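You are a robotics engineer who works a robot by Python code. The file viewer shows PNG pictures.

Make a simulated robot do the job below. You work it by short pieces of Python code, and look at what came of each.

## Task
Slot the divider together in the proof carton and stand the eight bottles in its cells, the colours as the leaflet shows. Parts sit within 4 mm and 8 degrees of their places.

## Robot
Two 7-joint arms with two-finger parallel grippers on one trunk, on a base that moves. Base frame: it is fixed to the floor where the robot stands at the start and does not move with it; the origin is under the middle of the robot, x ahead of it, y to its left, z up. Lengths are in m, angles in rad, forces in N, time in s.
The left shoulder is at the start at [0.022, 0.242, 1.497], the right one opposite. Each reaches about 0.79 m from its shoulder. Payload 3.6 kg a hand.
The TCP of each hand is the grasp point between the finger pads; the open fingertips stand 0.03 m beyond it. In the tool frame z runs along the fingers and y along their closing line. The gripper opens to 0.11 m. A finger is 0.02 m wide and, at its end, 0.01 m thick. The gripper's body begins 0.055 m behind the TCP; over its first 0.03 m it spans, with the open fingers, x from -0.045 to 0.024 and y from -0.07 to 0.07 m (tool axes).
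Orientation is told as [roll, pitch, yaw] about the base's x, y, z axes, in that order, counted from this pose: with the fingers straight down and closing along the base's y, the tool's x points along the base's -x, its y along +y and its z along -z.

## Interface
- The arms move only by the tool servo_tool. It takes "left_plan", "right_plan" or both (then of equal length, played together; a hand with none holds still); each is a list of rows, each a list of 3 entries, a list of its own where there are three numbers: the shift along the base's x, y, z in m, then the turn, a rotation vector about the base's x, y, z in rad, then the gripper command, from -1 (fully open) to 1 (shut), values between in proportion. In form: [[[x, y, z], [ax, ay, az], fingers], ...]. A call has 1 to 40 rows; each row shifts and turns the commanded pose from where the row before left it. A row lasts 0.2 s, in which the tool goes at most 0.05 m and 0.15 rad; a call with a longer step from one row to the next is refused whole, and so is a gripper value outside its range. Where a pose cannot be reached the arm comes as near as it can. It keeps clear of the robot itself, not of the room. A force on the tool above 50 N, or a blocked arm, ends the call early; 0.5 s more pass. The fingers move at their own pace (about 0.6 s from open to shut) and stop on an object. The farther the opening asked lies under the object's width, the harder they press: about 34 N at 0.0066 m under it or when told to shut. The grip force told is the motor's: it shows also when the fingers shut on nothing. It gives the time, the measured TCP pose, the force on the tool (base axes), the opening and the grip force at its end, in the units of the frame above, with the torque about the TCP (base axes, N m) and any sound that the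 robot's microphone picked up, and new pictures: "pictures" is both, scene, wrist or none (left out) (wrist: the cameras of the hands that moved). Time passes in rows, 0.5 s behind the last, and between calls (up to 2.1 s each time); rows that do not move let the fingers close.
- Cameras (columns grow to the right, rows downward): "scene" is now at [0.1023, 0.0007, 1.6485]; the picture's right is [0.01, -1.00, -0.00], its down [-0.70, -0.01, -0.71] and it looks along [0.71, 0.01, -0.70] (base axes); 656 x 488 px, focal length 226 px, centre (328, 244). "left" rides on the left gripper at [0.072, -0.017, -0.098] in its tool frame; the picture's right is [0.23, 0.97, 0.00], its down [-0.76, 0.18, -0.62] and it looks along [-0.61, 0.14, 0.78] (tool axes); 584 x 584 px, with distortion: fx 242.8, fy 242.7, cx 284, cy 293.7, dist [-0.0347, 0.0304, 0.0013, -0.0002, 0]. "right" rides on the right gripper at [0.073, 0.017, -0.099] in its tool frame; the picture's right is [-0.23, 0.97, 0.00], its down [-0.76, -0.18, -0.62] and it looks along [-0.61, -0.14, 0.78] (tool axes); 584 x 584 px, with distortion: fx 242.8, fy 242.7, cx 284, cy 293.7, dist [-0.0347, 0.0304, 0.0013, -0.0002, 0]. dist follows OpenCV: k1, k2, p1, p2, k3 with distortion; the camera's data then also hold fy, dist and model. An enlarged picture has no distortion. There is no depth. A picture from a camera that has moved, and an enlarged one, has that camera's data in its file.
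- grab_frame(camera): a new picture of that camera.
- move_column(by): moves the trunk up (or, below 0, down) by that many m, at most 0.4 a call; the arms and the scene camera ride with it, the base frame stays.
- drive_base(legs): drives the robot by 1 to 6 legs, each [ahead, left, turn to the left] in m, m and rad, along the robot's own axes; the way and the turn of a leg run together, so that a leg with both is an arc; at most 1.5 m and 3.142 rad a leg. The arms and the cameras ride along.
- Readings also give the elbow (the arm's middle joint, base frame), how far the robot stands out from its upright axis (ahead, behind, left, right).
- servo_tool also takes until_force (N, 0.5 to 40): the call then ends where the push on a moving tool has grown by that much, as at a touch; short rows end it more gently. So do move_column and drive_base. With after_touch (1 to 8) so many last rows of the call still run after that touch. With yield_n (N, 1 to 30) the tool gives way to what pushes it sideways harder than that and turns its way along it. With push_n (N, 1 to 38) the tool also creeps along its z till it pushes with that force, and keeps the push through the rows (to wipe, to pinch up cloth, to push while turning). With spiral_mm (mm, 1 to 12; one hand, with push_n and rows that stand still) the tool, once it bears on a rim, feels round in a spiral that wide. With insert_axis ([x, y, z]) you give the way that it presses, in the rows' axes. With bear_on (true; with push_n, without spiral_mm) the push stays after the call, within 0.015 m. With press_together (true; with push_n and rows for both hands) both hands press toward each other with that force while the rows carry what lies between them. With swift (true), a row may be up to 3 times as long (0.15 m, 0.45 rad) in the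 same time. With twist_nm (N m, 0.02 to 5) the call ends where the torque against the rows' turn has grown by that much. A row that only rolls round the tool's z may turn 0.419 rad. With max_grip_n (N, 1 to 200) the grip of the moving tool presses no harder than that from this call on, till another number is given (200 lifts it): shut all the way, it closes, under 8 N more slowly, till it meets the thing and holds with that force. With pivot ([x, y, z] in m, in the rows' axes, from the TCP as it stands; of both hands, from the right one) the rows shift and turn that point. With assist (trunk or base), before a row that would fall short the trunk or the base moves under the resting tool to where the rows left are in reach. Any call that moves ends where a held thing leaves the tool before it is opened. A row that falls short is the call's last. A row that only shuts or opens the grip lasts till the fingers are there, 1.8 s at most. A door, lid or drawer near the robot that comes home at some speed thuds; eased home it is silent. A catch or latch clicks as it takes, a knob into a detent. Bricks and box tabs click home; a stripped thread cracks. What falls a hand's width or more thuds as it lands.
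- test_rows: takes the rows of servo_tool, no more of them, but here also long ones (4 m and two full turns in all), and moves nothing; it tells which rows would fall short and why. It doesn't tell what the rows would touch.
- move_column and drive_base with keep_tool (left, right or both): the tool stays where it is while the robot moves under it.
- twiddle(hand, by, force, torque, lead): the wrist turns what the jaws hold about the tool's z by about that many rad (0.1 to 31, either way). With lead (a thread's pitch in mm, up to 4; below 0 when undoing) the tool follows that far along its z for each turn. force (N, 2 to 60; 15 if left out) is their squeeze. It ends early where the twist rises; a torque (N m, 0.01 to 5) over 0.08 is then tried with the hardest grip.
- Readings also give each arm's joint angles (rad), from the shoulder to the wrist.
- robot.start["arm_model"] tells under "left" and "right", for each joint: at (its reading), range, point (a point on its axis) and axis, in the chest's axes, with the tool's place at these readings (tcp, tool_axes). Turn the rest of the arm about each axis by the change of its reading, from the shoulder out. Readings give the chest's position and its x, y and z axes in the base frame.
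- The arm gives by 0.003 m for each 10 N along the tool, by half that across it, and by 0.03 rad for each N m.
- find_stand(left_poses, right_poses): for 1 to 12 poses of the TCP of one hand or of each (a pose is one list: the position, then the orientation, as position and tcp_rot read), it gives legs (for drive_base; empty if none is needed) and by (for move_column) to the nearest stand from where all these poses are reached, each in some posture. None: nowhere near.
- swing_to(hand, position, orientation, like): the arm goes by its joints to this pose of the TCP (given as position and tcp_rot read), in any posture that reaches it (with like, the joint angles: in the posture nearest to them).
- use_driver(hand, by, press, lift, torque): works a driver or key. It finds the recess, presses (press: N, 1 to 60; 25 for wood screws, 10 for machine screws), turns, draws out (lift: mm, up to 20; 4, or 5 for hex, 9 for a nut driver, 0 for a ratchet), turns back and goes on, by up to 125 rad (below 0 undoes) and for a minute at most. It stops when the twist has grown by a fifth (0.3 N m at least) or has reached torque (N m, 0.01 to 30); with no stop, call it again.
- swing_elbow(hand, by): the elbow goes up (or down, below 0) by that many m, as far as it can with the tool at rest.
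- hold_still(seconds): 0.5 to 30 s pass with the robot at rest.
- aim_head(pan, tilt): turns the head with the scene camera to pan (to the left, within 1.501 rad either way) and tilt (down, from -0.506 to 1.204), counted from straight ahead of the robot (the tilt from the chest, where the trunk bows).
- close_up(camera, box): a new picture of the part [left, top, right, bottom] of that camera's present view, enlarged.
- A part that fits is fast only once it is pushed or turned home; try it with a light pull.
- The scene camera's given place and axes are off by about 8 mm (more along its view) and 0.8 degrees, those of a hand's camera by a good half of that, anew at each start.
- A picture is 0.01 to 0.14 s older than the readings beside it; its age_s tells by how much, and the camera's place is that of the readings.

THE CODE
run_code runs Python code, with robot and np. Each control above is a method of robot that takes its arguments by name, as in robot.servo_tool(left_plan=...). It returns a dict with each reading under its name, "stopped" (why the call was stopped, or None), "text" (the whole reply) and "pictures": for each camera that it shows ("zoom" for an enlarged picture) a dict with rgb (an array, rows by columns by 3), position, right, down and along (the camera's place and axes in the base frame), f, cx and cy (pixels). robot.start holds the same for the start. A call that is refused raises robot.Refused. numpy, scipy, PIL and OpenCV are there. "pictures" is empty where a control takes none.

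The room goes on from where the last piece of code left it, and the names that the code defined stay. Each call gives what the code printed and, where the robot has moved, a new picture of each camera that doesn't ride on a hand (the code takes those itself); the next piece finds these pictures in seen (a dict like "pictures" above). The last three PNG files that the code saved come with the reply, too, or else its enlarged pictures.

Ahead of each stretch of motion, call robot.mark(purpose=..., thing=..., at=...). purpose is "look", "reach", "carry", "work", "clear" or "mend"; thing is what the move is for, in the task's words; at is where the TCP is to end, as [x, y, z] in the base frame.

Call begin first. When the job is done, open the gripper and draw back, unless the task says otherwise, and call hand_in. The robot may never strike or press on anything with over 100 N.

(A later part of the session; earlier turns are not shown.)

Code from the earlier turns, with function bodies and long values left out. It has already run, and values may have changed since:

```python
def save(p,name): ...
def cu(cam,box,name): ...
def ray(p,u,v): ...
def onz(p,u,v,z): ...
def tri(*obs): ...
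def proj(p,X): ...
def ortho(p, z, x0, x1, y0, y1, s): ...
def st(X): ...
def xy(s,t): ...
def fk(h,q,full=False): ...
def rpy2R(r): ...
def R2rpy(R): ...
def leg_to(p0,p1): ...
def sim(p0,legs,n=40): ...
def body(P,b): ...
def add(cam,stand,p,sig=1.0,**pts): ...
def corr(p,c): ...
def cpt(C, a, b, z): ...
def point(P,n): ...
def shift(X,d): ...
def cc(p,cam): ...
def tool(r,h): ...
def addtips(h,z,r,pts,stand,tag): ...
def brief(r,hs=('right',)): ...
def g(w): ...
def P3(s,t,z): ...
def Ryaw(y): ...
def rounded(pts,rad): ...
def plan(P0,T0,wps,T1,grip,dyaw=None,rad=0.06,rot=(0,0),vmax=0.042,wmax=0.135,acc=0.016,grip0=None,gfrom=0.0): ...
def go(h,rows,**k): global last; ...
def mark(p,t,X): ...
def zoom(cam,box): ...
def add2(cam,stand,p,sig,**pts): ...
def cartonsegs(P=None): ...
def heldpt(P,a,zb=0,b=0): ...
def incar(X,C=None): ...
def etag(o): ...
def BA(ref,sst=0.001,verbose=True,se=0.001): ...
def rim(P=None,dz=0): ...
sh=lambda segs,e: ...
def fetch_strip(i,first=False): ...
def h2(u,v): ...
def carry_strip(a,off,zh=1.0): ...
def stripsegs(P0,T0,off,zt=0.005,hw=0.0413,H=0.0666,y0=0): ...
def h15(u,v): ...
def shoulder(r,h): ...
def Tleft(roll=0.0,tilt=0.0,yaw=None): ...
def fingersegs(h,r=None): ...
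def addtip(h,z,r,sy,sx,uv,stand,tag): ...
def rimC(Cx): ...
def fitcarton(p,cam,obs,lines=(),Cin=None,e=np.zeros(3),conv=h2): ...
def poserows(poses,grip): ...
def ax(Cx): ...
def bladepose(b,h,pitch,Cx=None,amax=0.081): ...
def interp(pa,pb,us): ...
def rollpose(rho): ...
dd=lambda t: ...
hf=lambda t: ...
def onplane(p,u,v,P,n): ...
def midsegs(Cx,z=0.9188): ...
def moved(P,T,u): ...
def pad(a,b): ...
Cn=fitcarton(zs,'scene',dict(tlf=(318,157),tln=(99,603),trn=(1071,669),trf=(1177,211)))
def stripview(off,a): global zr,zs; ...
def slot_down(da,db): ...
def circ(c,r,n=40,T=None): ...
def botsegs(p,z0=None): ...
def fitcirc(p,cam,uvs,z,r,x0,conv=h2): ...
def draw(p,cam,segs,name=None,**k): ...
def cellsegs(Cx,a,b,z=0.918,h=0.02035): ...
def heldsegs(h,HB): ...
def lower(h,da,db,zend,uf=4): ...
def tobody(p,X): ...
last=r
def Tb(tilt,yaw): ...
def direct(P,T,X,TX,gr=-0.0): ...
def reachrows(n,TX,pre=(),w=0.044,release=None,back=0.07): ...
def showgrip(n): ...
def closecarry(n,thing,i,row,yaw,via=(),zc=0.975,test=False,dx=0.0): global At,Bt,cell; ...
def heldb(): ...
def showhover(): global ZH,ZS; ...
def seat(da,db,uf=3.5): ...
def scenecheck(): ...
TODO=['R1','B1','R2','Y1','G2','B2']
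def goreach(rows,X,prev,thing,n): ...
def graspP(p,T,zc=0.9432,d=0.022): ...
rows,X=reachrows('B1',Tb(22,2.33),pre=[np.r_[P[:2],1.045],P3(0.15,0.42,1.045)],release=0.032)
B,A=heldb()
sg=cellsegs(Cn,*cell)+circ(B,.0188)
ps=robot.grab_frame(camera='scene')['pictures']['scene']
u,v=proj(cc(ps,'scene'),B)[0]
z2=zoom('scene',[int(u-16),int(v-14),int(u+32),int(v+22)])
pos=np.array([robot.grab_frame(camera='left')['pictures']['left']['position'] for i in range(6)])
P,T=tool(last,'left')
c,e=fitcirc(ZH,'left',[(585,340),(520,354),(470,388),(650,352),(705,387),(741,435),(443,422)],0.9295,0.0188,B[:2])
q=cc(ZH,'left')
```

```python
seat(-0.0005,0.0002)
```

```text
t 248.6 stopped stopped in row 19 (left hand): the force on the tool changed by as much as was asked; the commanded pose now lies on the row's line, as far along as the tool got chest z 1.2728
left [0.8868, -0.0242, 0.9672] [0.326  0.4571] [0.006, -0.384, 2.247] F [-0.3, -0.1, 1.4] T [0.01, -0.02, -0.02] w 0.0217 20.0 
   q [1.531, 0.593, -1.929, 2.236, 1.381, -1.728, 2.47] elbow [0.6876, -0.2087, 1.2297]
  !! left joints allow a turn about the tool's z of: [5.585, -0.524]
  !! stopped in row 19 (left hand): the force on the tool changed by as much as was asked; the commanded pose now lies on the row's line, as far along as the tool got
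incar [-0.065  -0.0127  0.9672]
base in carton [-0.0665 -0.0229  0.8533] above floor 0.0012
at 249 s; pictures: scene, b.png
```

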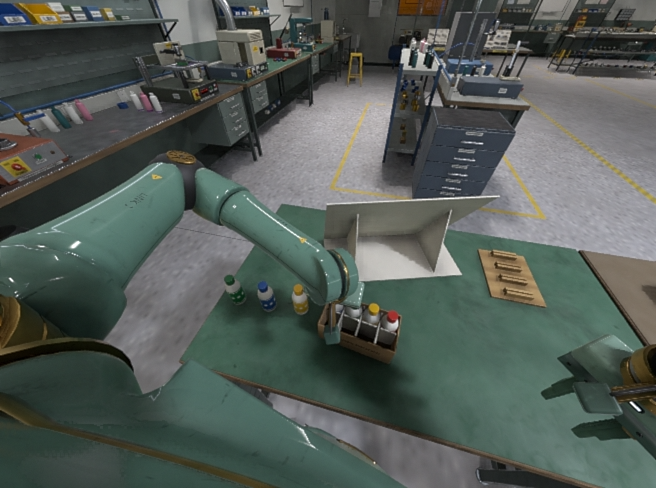

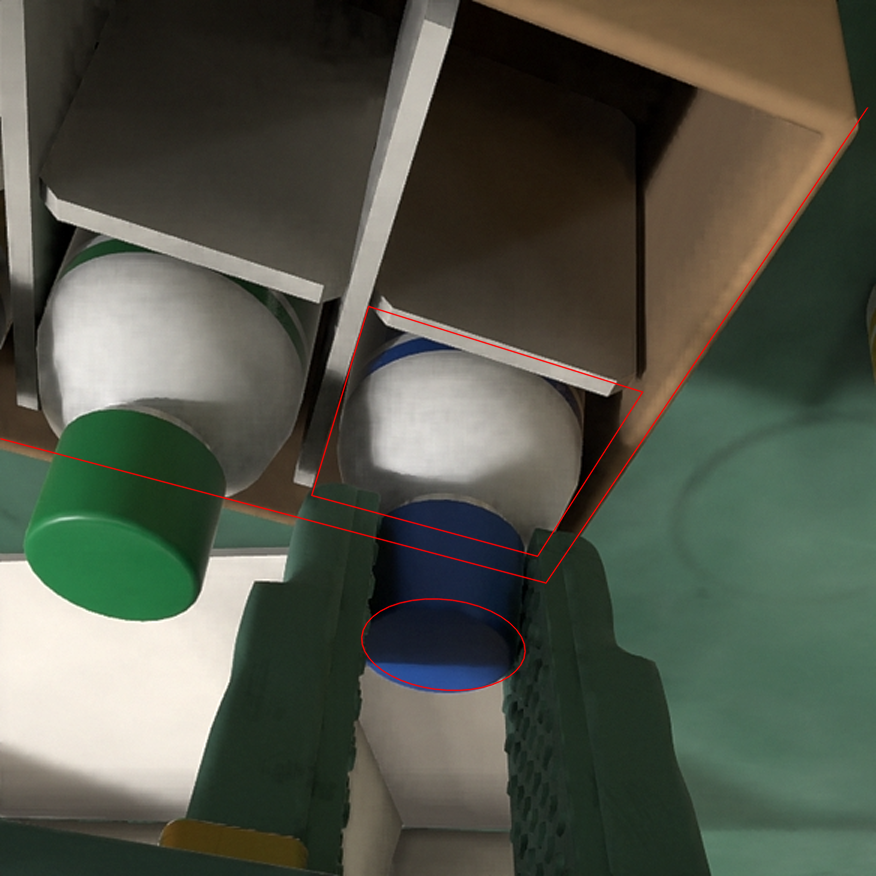

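```python
P,T=tool(last,'left'); TODO.remove('B1')
rows,X=reachrows('R2',Tb(0,2.25),pre=[np.r_[P[:2],1.042],P3(0.16,0.405,1.042)],release=0.032)
goreach(rows,X,'blue bottle','red bottle','R2')
```

```text
opened 0.0316 [-1.0, 0.3, -0.1] None
t 253.2 stopped None chest z 1.2729
left [0.5514, -0.0379, 0.9658] [0.0654 0.2455] [-0.003, 0.002, 2.247] F [-0.1, -0.1, 0.0] T [0.03, -0.03, 0.02] w 0.0435 0.0 
   q [1.482, 0.918, -1.682, 1.175, 2.028, -1.552, 0.876] elbow [0.6498, -0.3013, 1.2342]
  !! left joints allow a turn about the tool's z of: [3.84, -2.269]
err tool axes [ 0.0002 -0.0002 -0.0006]
at 253 s; pictures: scene, b.png, a.png
```

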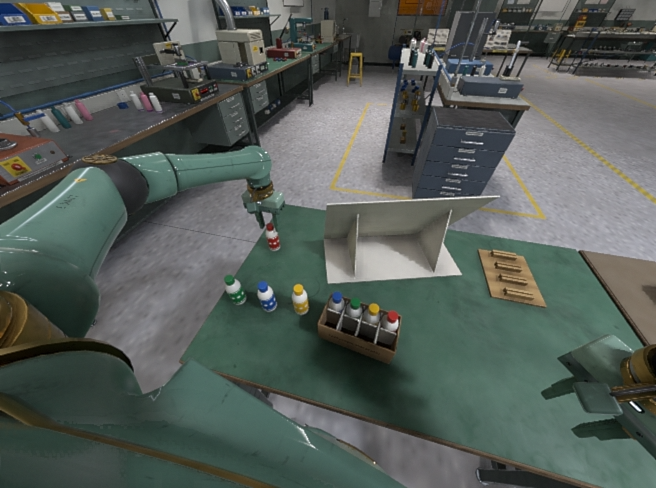

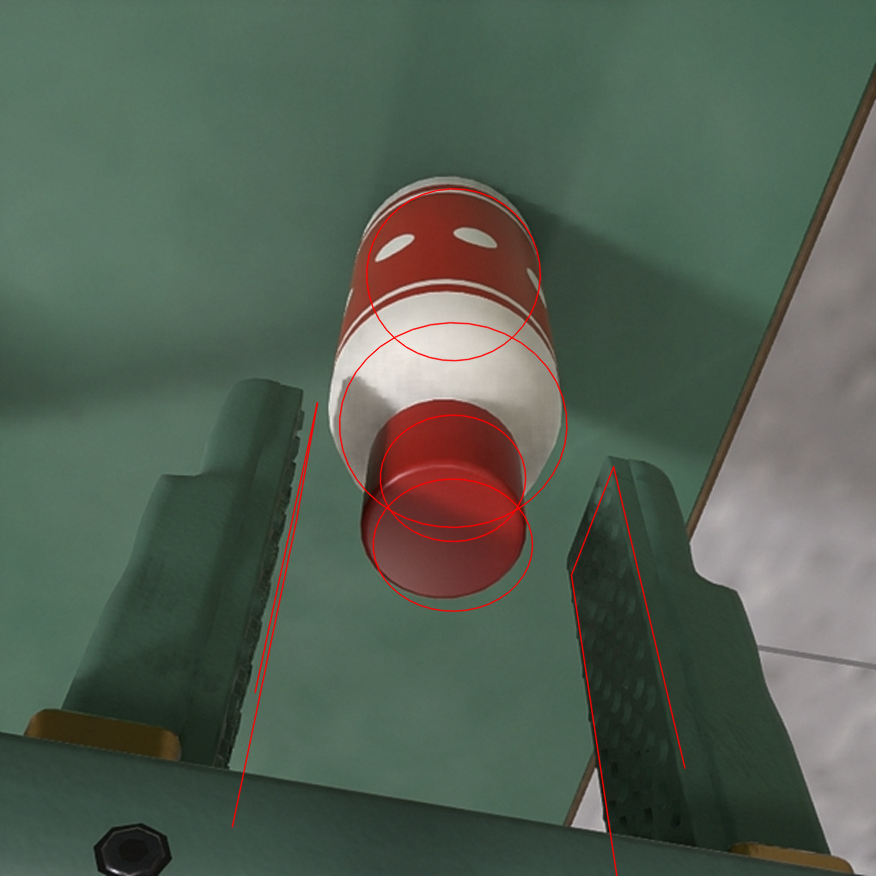

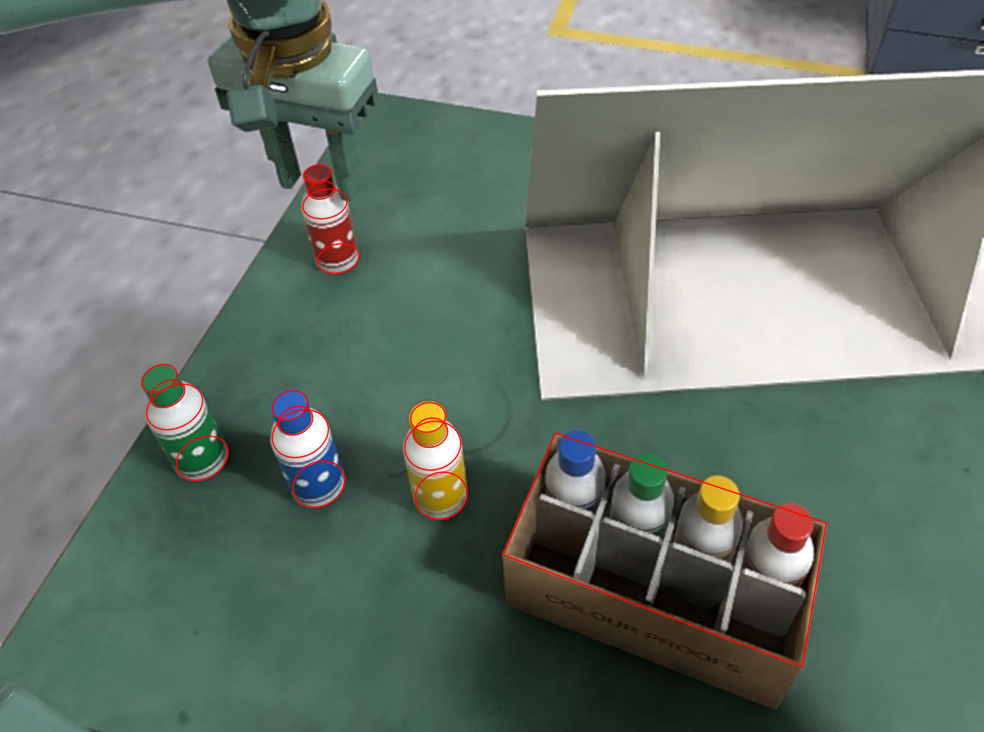

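```python
closecarry('R2','red bottle',0,'n',Cn[2]+np.pi/2,via=[(0.19,0.42)],zc=0.988)
```

```text
18 tilt -0.1 every row is in reach
t 254.7 stopped None chest z 1.2728
left [0.5511, -0.0379, 0.9653] [0.0651 0.2453] [-0.003, 0.004, 2.249] F [0.0, -0.1, -0.3] T [0.01, -0.01, 0.0] w 0.0216 20.2 
   q [1.48, 0.916, -1.681, 1.171, 2.028, -1.553, 0.876] elbow [0.6509, -0.2979, 1.2315]
  !! left_mean force: [0.22, -0.08, 0.23]
  !! right_mean force: [0.12, 0.03, 0.1]
  !! left joints allow a turn about the tool's z of: [3.84, -2.269]
t 258.8 stopped None chest z 1.2726
left [0.9065, -0.0529, 1.0436] [0.3218 0.4916] [0.0, 0.003, 2.163] F [-0.1, -0.2, 0.0] T [0.04, -0.02, -0.01] w 0.0216 20.0 
   q [1.789, 0.649, -1.854, 2.224, 2.018, -1.609, 2.112] elbow [0.6798, -0.2195, 1.2989]
  !! left joints allow a turn about the tool's z of: [5.76, -1.222]
base in carton [-0.0646  0.022   0.9259] cell (-0.0657, 0.0222) axis [-0.001  0.001  1.   ]
at 259 s; pictures: scene, b.png, a.png
```

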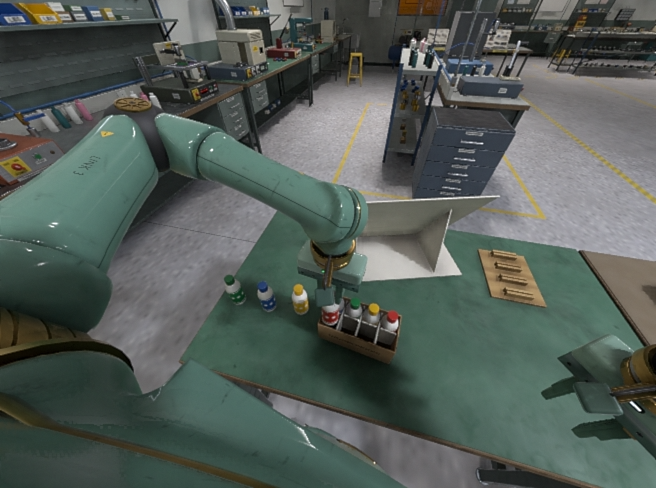

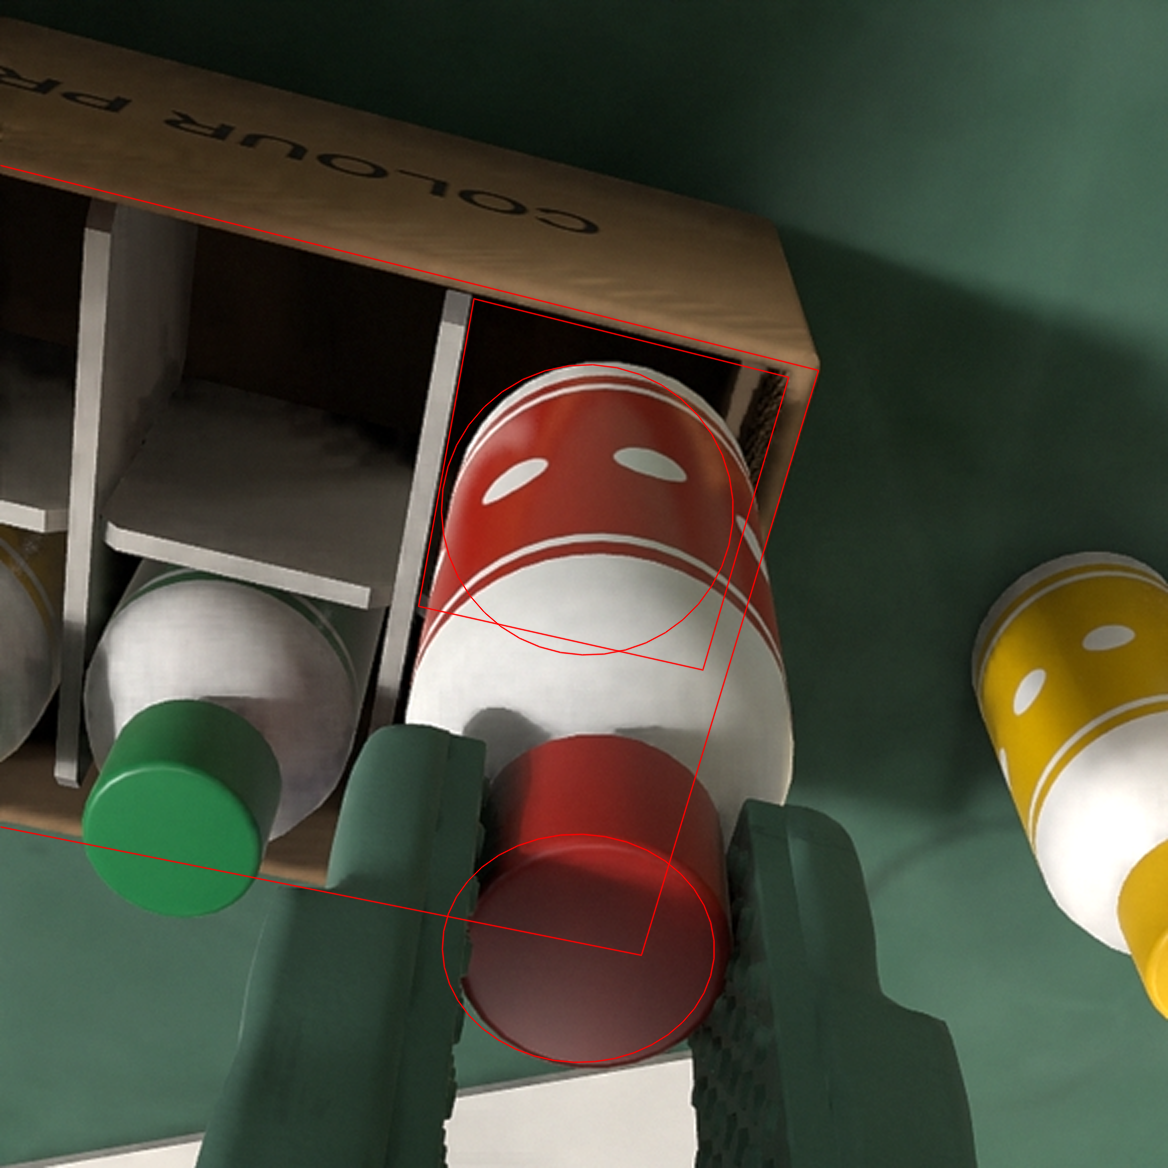

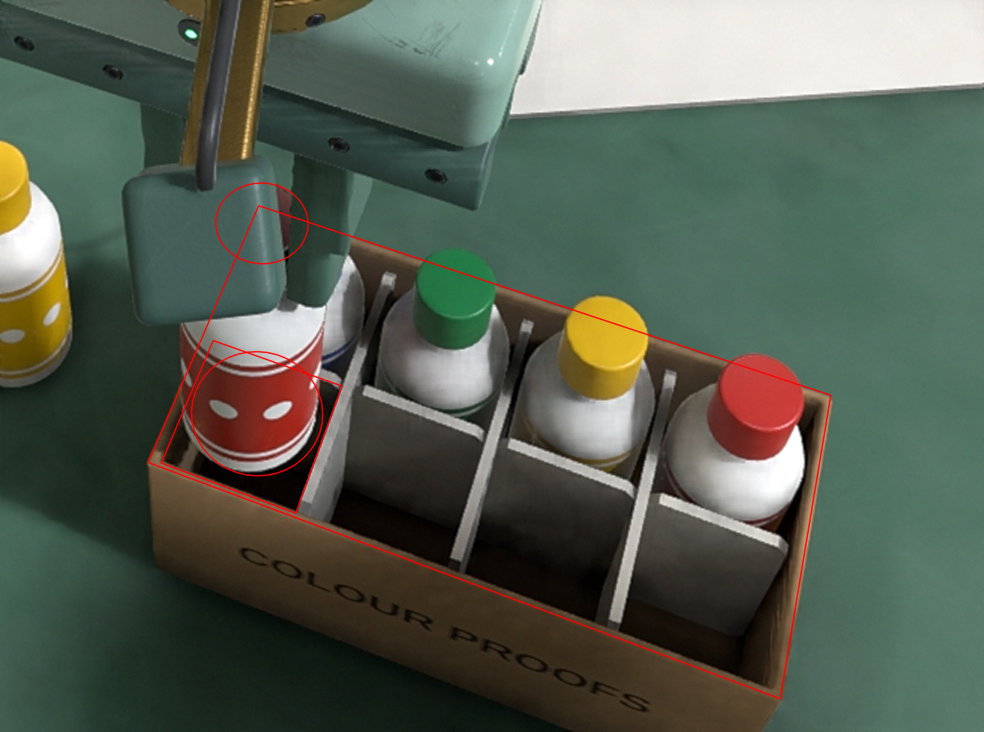

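```python
seat(0.0008,-0.0005)
```

```text
t 263.4 stopped stopped in row 19 (left hand): the force on the tool changed by as much as was asked; the commanded pose now lies on the row's line, as far along as the tool got chest z 1.2727
left [0.9062, -0.0522, 0.9689] [0.322  0.4909] [0.0, 0.003, 2.163] F [-0.5, 0.3, 0.4] T [-0.03, 0.0, 0.03] w 0.0216 19.3 
   q [1.587, 0.627, -1.899, 2.155, 1.773, -1.546, 2.098] elbow [0.682, -0.2136, 1.2444]
  !! left joints allow a turn about the tool's z of: [5.236, -0.873]
  !! stopped in row 19 (left hand): the force on the tool changed by as much as was asked; the commanded pose now lies on the row's line, as far along as the tool got
incar [-0.0645  0.0213  0.9689]
base in carton [-0.0645  0.0213  0.8512] above floor -0.0009
at 263 s; pictures: scene, b.png
```

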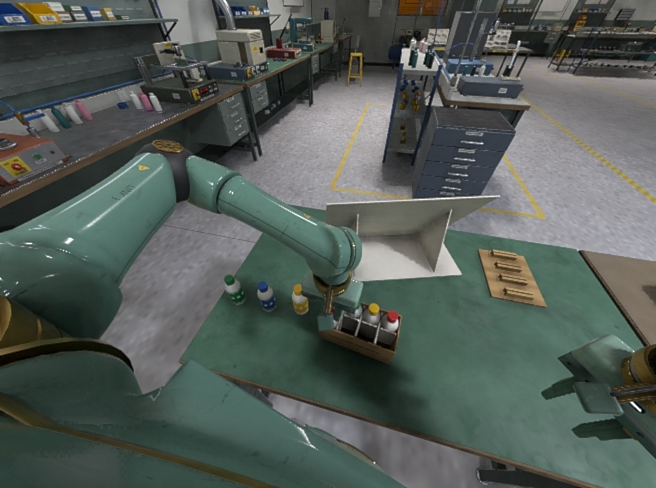

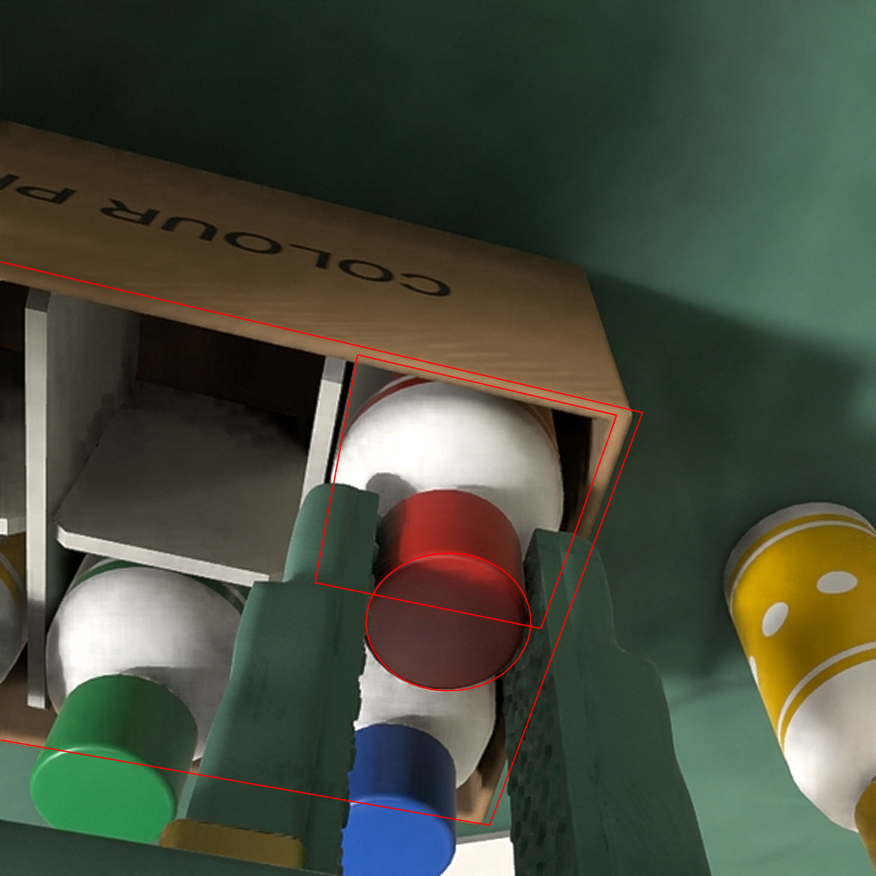

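```python
P,T=tool(last,'left'); TODO.remove('R2')
YC=Cn[2]+np.pi/2
rows,X=reachrows('Y1',Tb(0,YC),pre=[np.r_[P[:2],1.035]],release=0.032)
goreach(rows,X,'red bottle','yellow bottle','Y1')
```

```text
opened 0.0317 [0.0, -0.1, 0.7] None
t 266.2 stopped None chest z 1.2727
left [0.8086, -0.0818, 0.9653] [0.2292 0.4485] [0.0, 0.003, 2.163] F [-0.3, -1.5, 0.0] T [0.0, 0.02, -0.02] w 0.0437 0.2 
   q [1.576, 0.941, -1.89, 2.142, 1.763, -1.52, 1.761] elbow [0.6489, -0.3039, 1.2465]
  !! left joints allow a turn about the tool's z of: [4.712, -1.222]
err tool axes [ 0.0016 -0.0008 -0.0001]
at 266 s; pictures: scene, b.png, a.png
```

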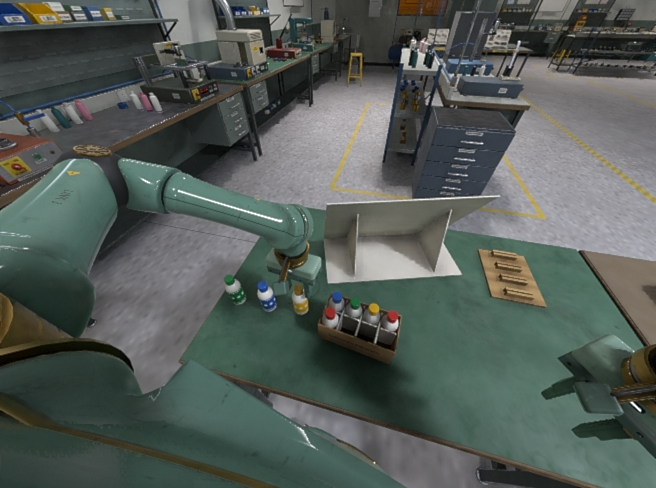

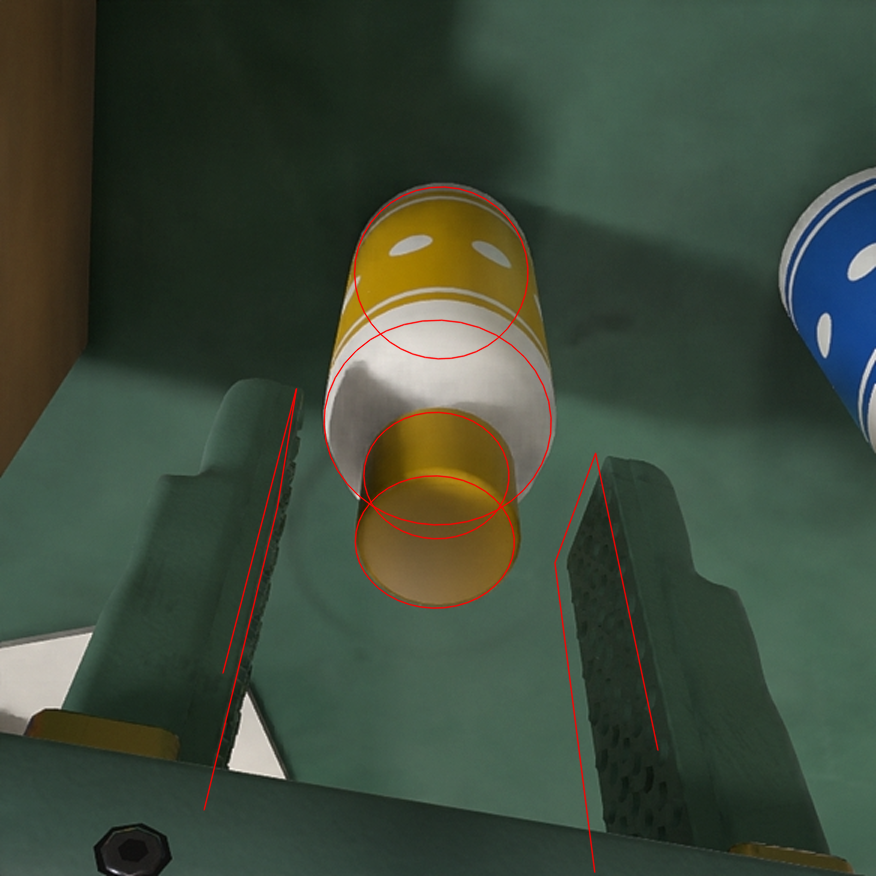

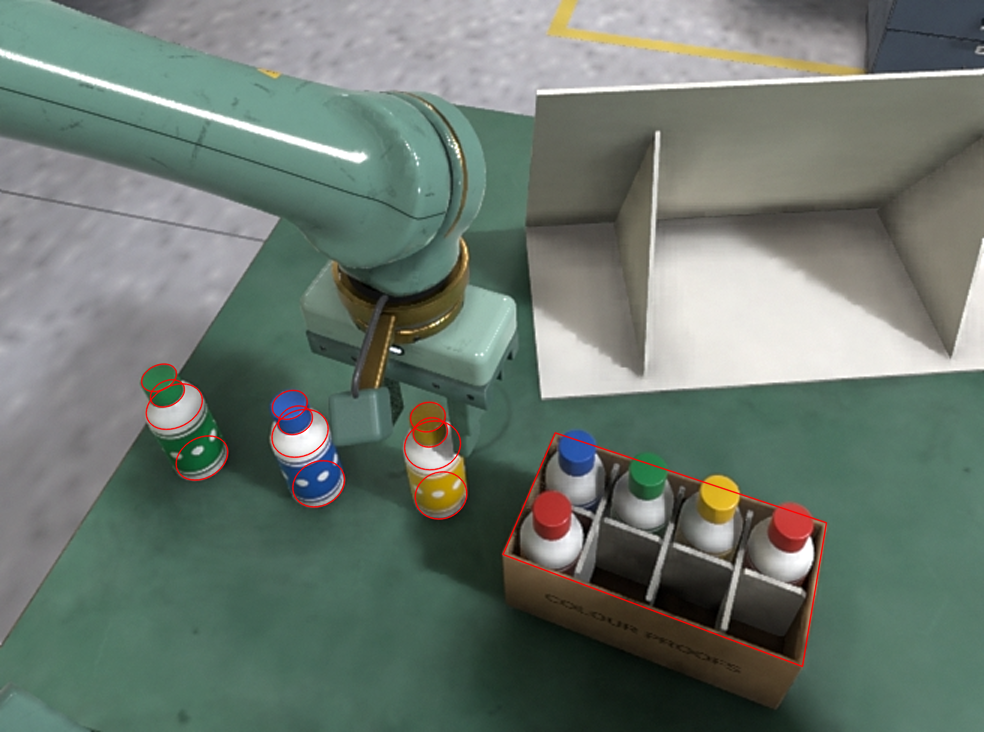

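```python
closecarry('Y1','yellow bottle',1,'n',YC,zc=0.99)
```

```text
12 tilt -0.2 every row is in reach
t 267.9 stopped None chest z 1.2727
left [0.8088, -0.0815, 0.9652] [0.2296 0.4484] [0.0, 0.004, 2.163] F [0.6, 0.3, 0.5] T [-0.02, 0.01, 0.02] w 0.0216 20.3 
   q [1.576, 0.939, -1.89, 2.14, 1.765, -1.52, 1.759] elbow [0.6489, -0.3039, 1.2465]
  !! left_mean force: [0.15, -0.02, 0.23]
  !! right_mean force: [0.25, -0.03, -0.08]
  !! left joints allow a turn about the tool's z of: [4.712, -1.222]
t 270.7 stopped None chest z 1.2727
left [0.9426, -0.0309, 1.0447] [0.3634 0.499 ] [0.0, 0.001, 2.165] F [0.1, -0.2, 0.2] T [-0.01, -0.02, -0.04] w 0.0216 20.0 
   q [1.794, 0.497, -1.845, 2.15, 2.033, -1.588, 2.18] elbow [0.7037, -0.1828, 1.3048]
  !! left joints allow a turn about the tool's z of: [5.76, -1.396]
base in carton [-0.0224  0.0222  0.9275] cell (-0.0216, 0.0222) axis [ 0.001 -0.002  1.   ]
at 271 s; pictures: scene, b.png, a.png
```

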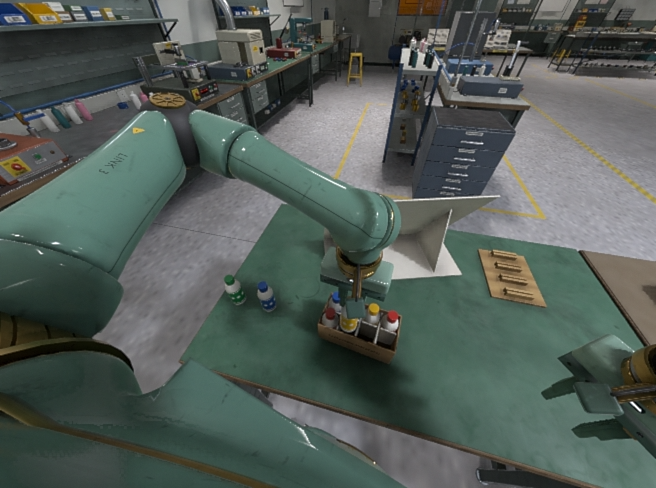

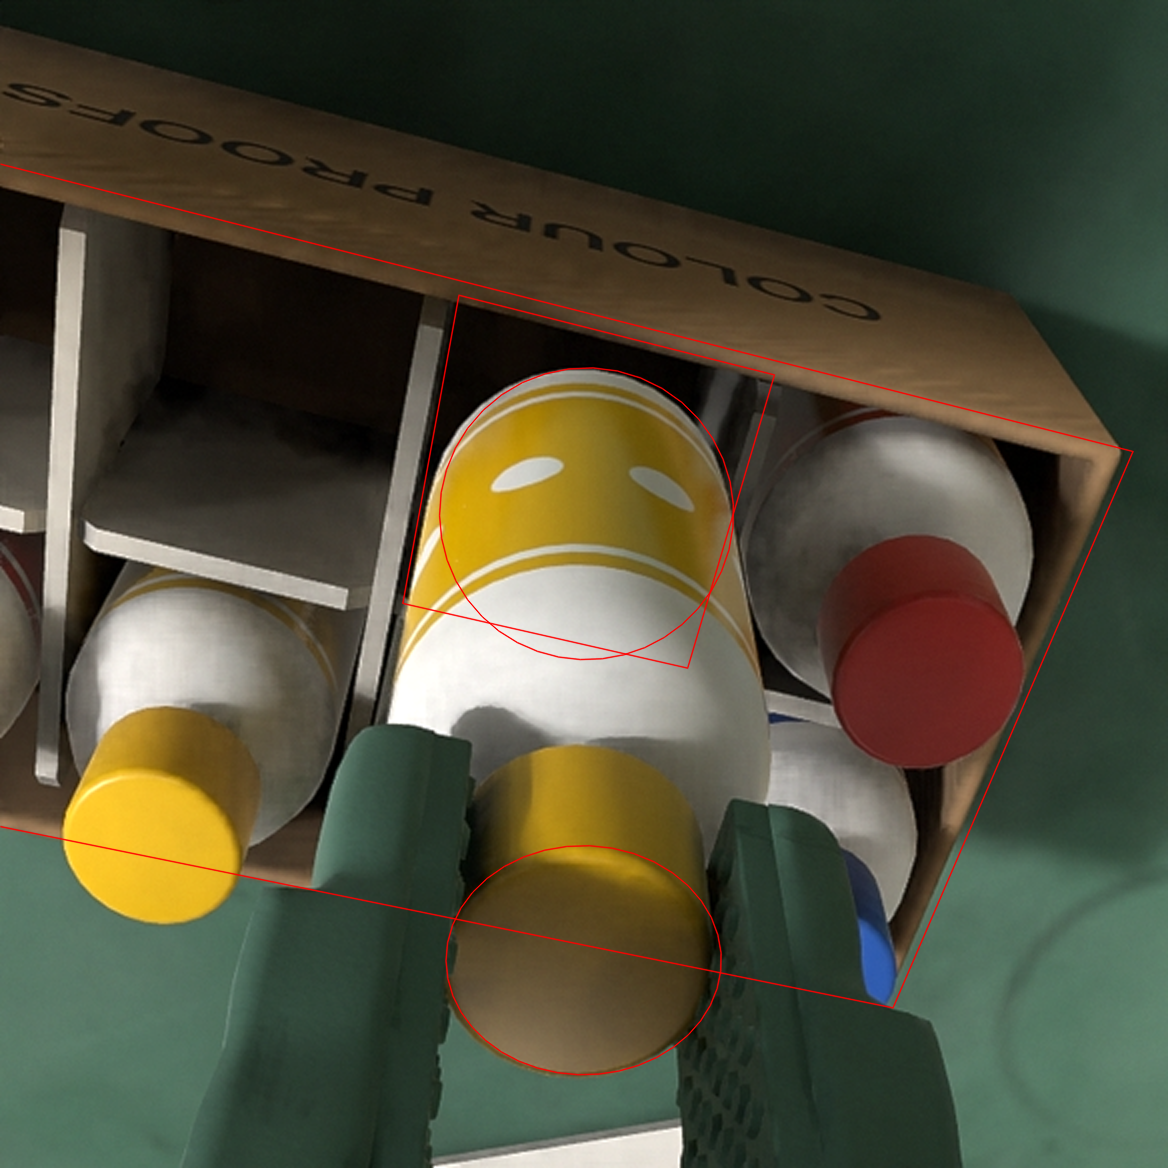

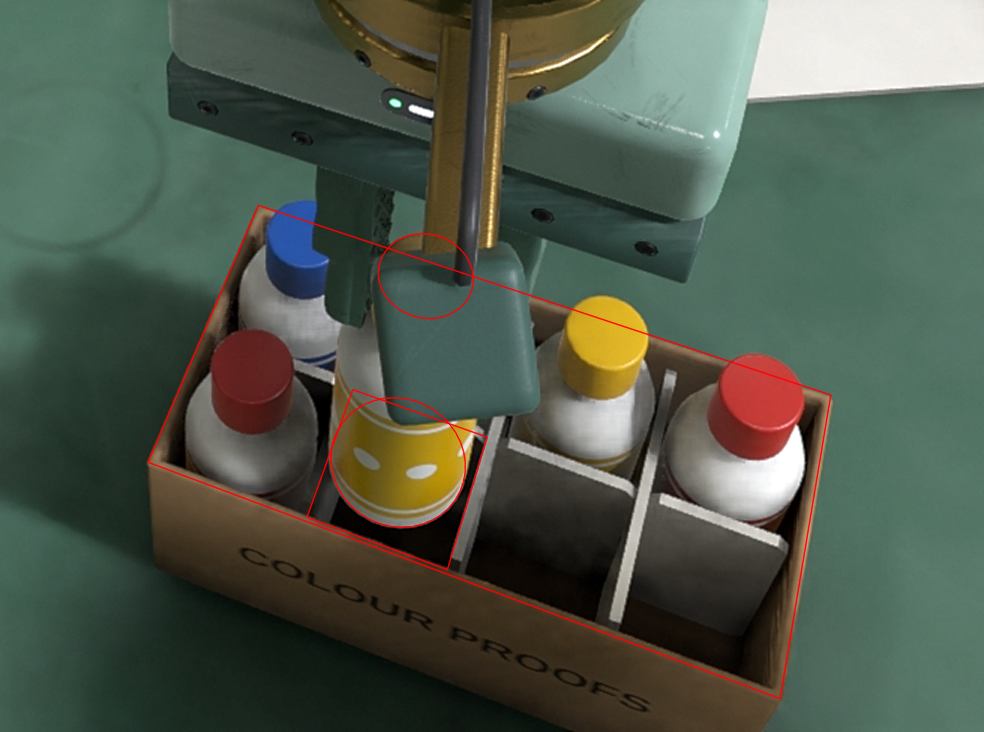

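```python
seat(0.0013,-0.0003)
```

```text
t 274.9 stopped stopped in row 19 (left hand): the force on the tool changed by as much as was asked; the commanded pose now lies on the row's line, as far along as the tool got chest z 1.2727
left [0.9432, -0.0285, 0.9696] [0.3654 0.4976] [0.0, 0.001, 2.165] F [0.1, -0.4, 1.7] T [-0.08, 0.0, 0.0] w 0.0214 20.3 
   q [1.616, 0.466, -1.92, 2.075, 1.801, -1.511, 2.159] elbow [0.7068, -0.1733, 1.251]
  !! left joints allow a turn about the tool's z of: [5.236, -0.873]
  !! stopped in row 19 (left hand): the force on the tool changed by as much as was asked; the commanded pose now lies on the row's line, as far along as the tool got
incar [-0.0205  0.0223  0.9696]
base in carton [-0.0206  0.0206  0.8524] above floor 0.0003
at 275 s; pictures: scene, b.png
```

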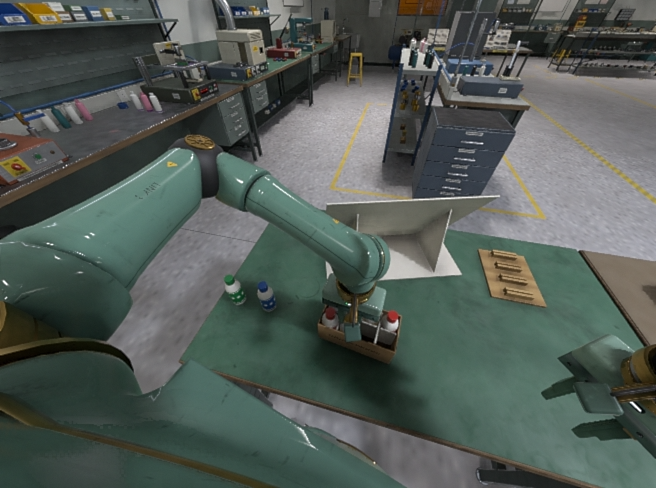

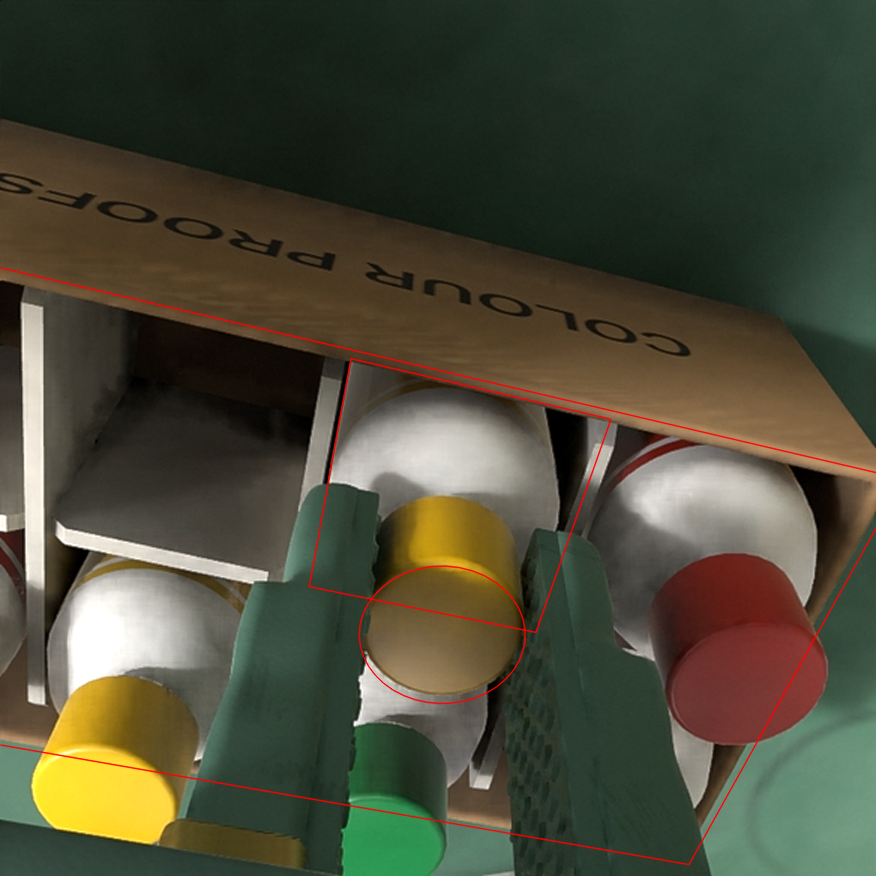

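```python
P,T=tool(last,'left'); TODO.remove('Y1')
rows,X=reachrows('G2',Tb(0,YC),pre=[np.r_[P[:2],1.04]],release=0.031)
goreach(rows,X,'yellow bottle','green bottle','G2')
```

```text
opened 0.0304 [-0.4, 0.8, -0.9] None
t 279.6 stopped None chest z 1.2727
left [0.6785, -0.2111, 0.9651] [0.0461 0.4595] [0.0, 0.001, 2.165] F [-0.2, 0.5, -0.2] T [-0.02, -0.03, 0.0] w 0.0436 0.1 
   q [1.644, 1.511, -1.981, 2.154, 1.747, -1.452, 1.176] elbow [0.6638, -0.4813, 1.2577]
  !! left joints allow a turn about the tool's z of: [4.189, -1.745]
err tool axes [0.0001 0.0002 0.0001]
at 280 s; pictures: scene, b.png, a.png
```

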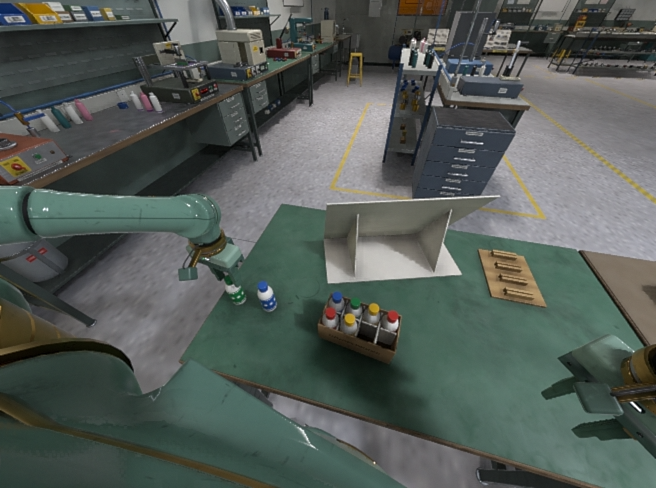

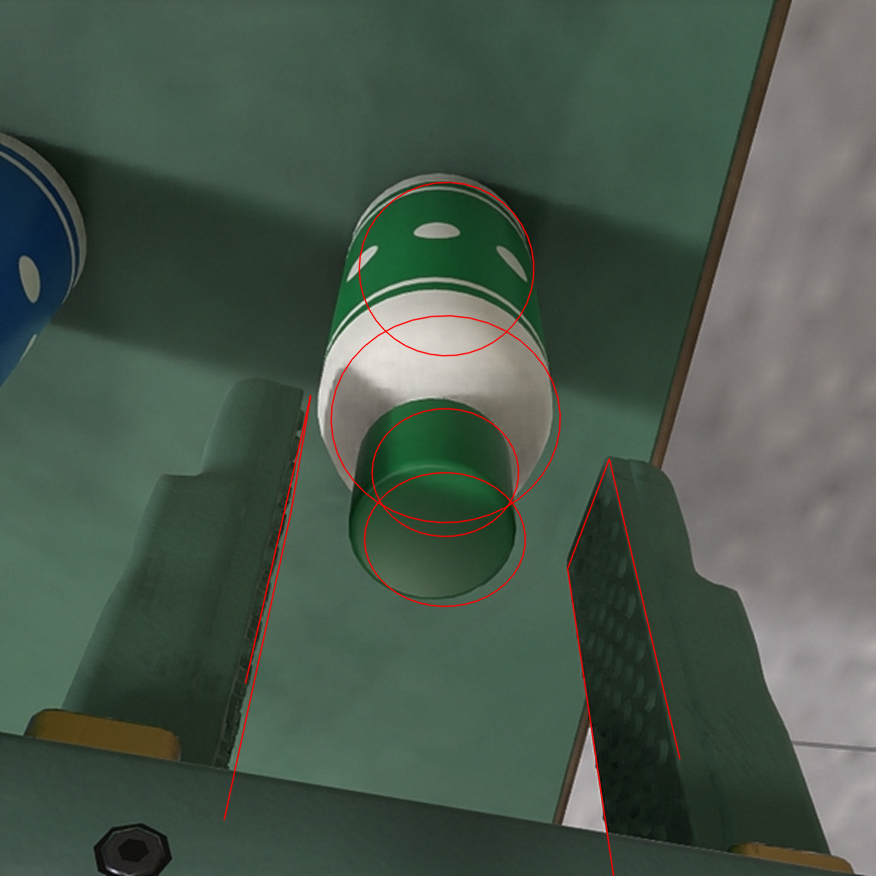

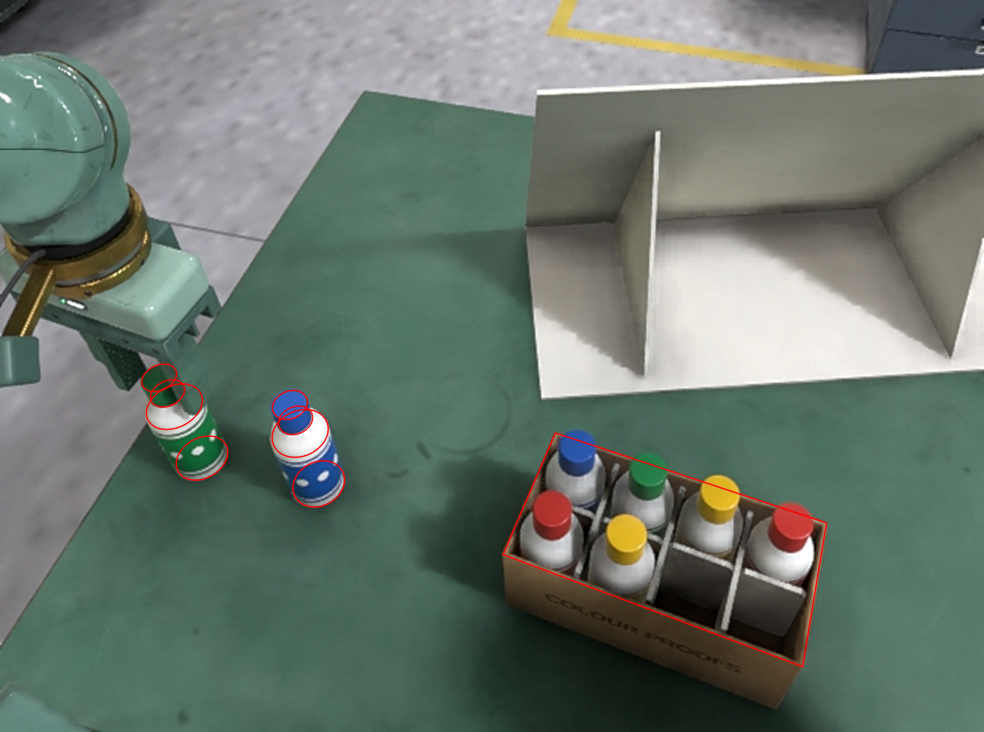

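```python
closecarry('G2','green bottle',2,'n',YC,zc=0.99)
```

```text
18 tilt -0.1 every row is in reach
t 281.1 stopped None chest z 1.2727
left [0.6784, -0.2107, 0.9651] [0.0463 0.4591] [0.0, 0.003, 2.165] F [-0.7, 0.0, 0.7] T [-0.03, -0.01, 0.0] w 0.0214 20.7 
   q [1.644, 1.508, -1.979, 2.15, 1.751, -1.454, 1.176] elbow [0.6649, -0.4785, 1.2577]
  !! left_mean force: [0.11, 0.0, 0.36]
  !! right_mean force: [0.11, -0.11, 0.08]
  !! left joints allow a turn about the tool's z of: [4.189, -1.745]
t 285.1 stopped None chest z 1.273
left [0.9779, -0.0059, 1.0442] [0.4064 0.5036] [0.0, 0.003, 2.165] F [0.3, -0.1, -0.3] T [-0.01, 0.02, 0.01] w 0.0213 20.2 
   q [1.756, 0.356, -1.803, 2.042, 2.054, -1.616, 2.231] elbow [0.7309, -0.1457, 1.2981]
  !! left joints allow a turn about the tool's z of: [5.76, -1.571]
base in carton [0.0209 0.023  0.9272] cell (0.0222, 0.0222) axis [-0.001  0.002  1.   ]
at 285 s; pictures: scene, b.png, a.png
```

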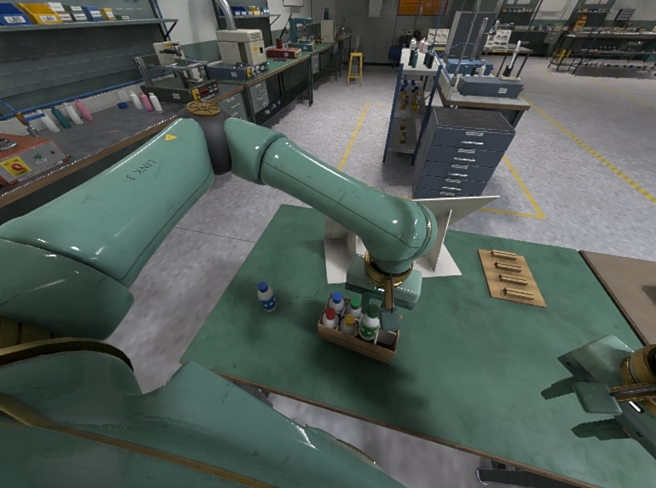

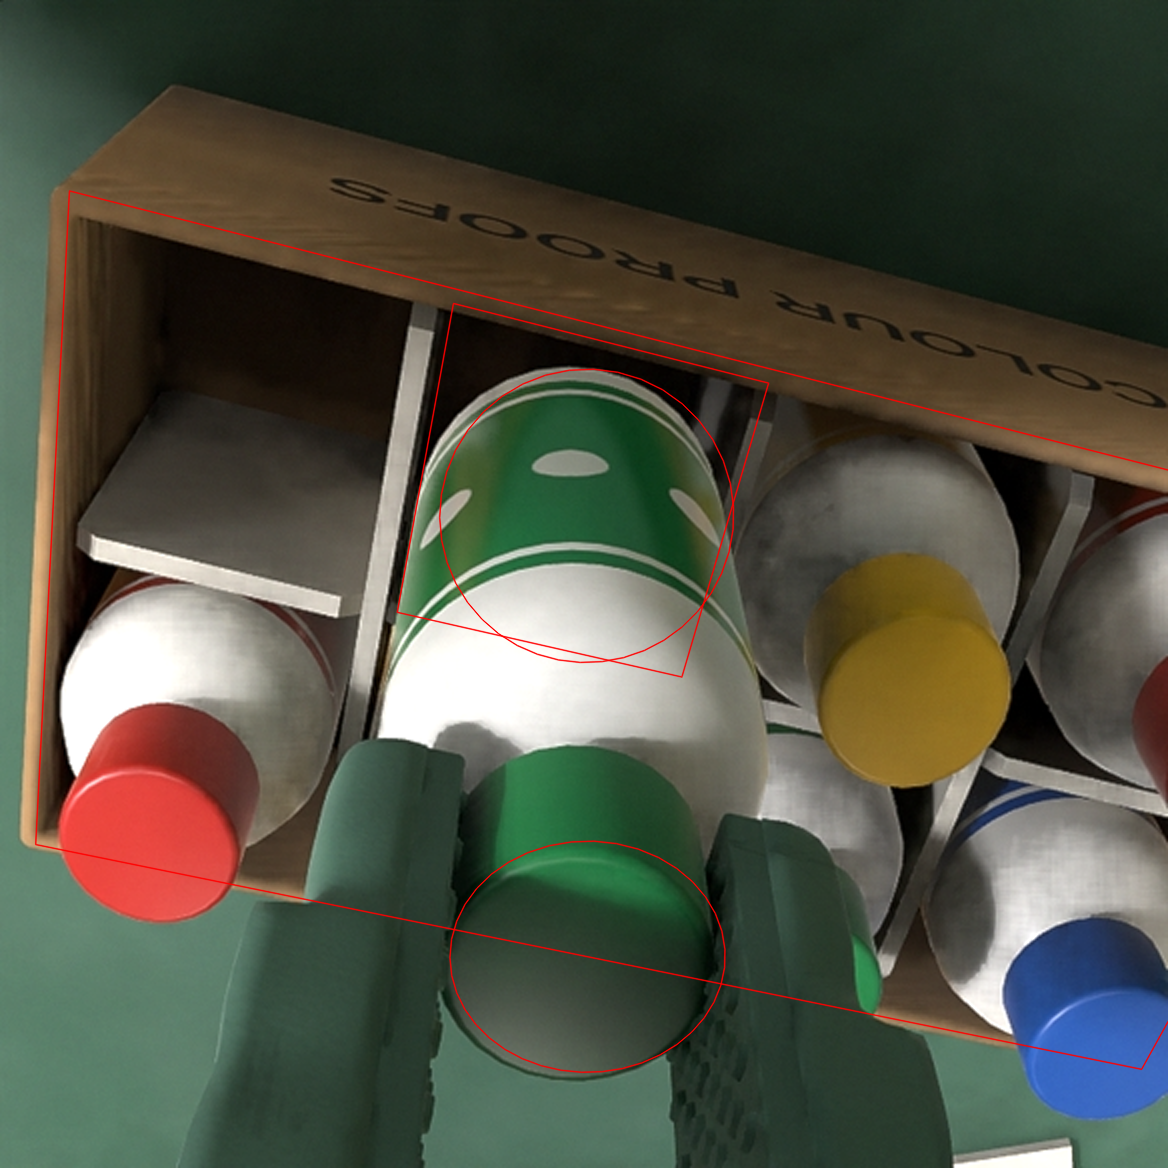

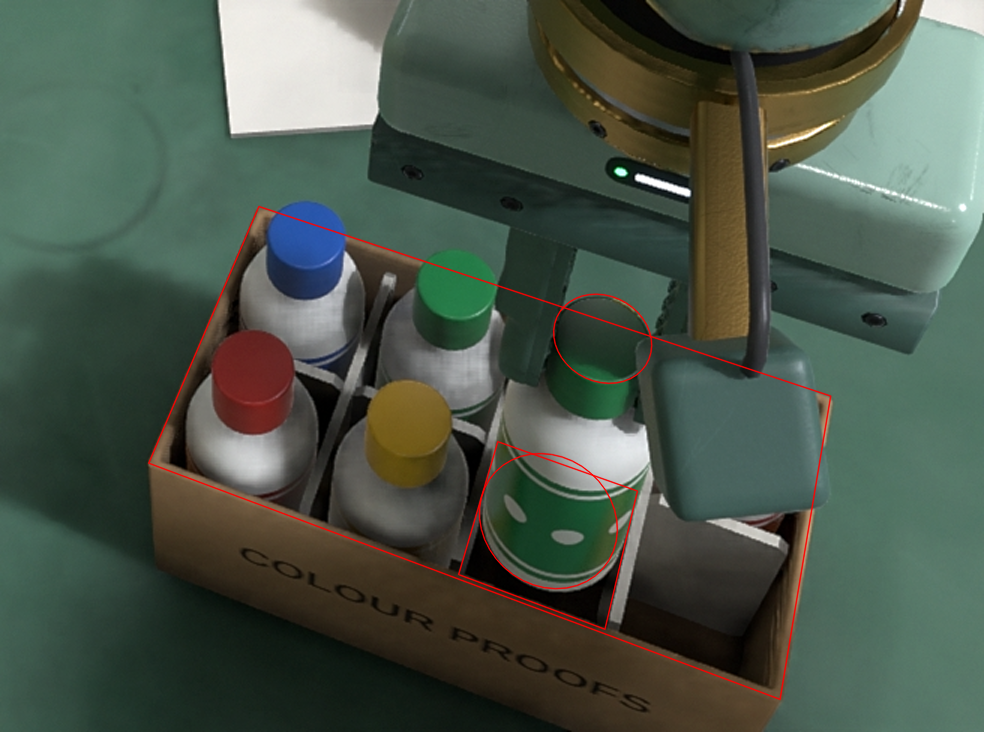

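```python
seat(0.0009,-0.0007)
```

```text
t 289.7 stopped stopped in row 19 (left hand): the force on the tool changed by as much as was asked; the commanded pose now lies on the row's line, as far along as the tool got chest z 1.2729
left [0.9779, -0.0025, 0.9685] [0.4086 0.501 ] [0.002, 0.003, 2.165] F [-0.5, -1.3, 1.6] T [-0.08, 0.05, 0.01] w 0.0213 20.3 
   q [1.588, 0.33, -1.883, 1.967, 1.834, -1.538, 2.199] elbow [0.739, -0.1395, 1.2454]
  !! left joints allow a turn about the tool's z of: [5.411, -0.873]
  !! stopped in row 19 (left hand): the force on the tool changed by as much as was asked; the commanded pose now lies on the row's line, as far along as the tool got
incar [0.0228 0.0201 0.9685]
base in carton [0.0225 0.0202 0.8515] above floor -0.0006
at 290 s; pictures: scene, b.png
```

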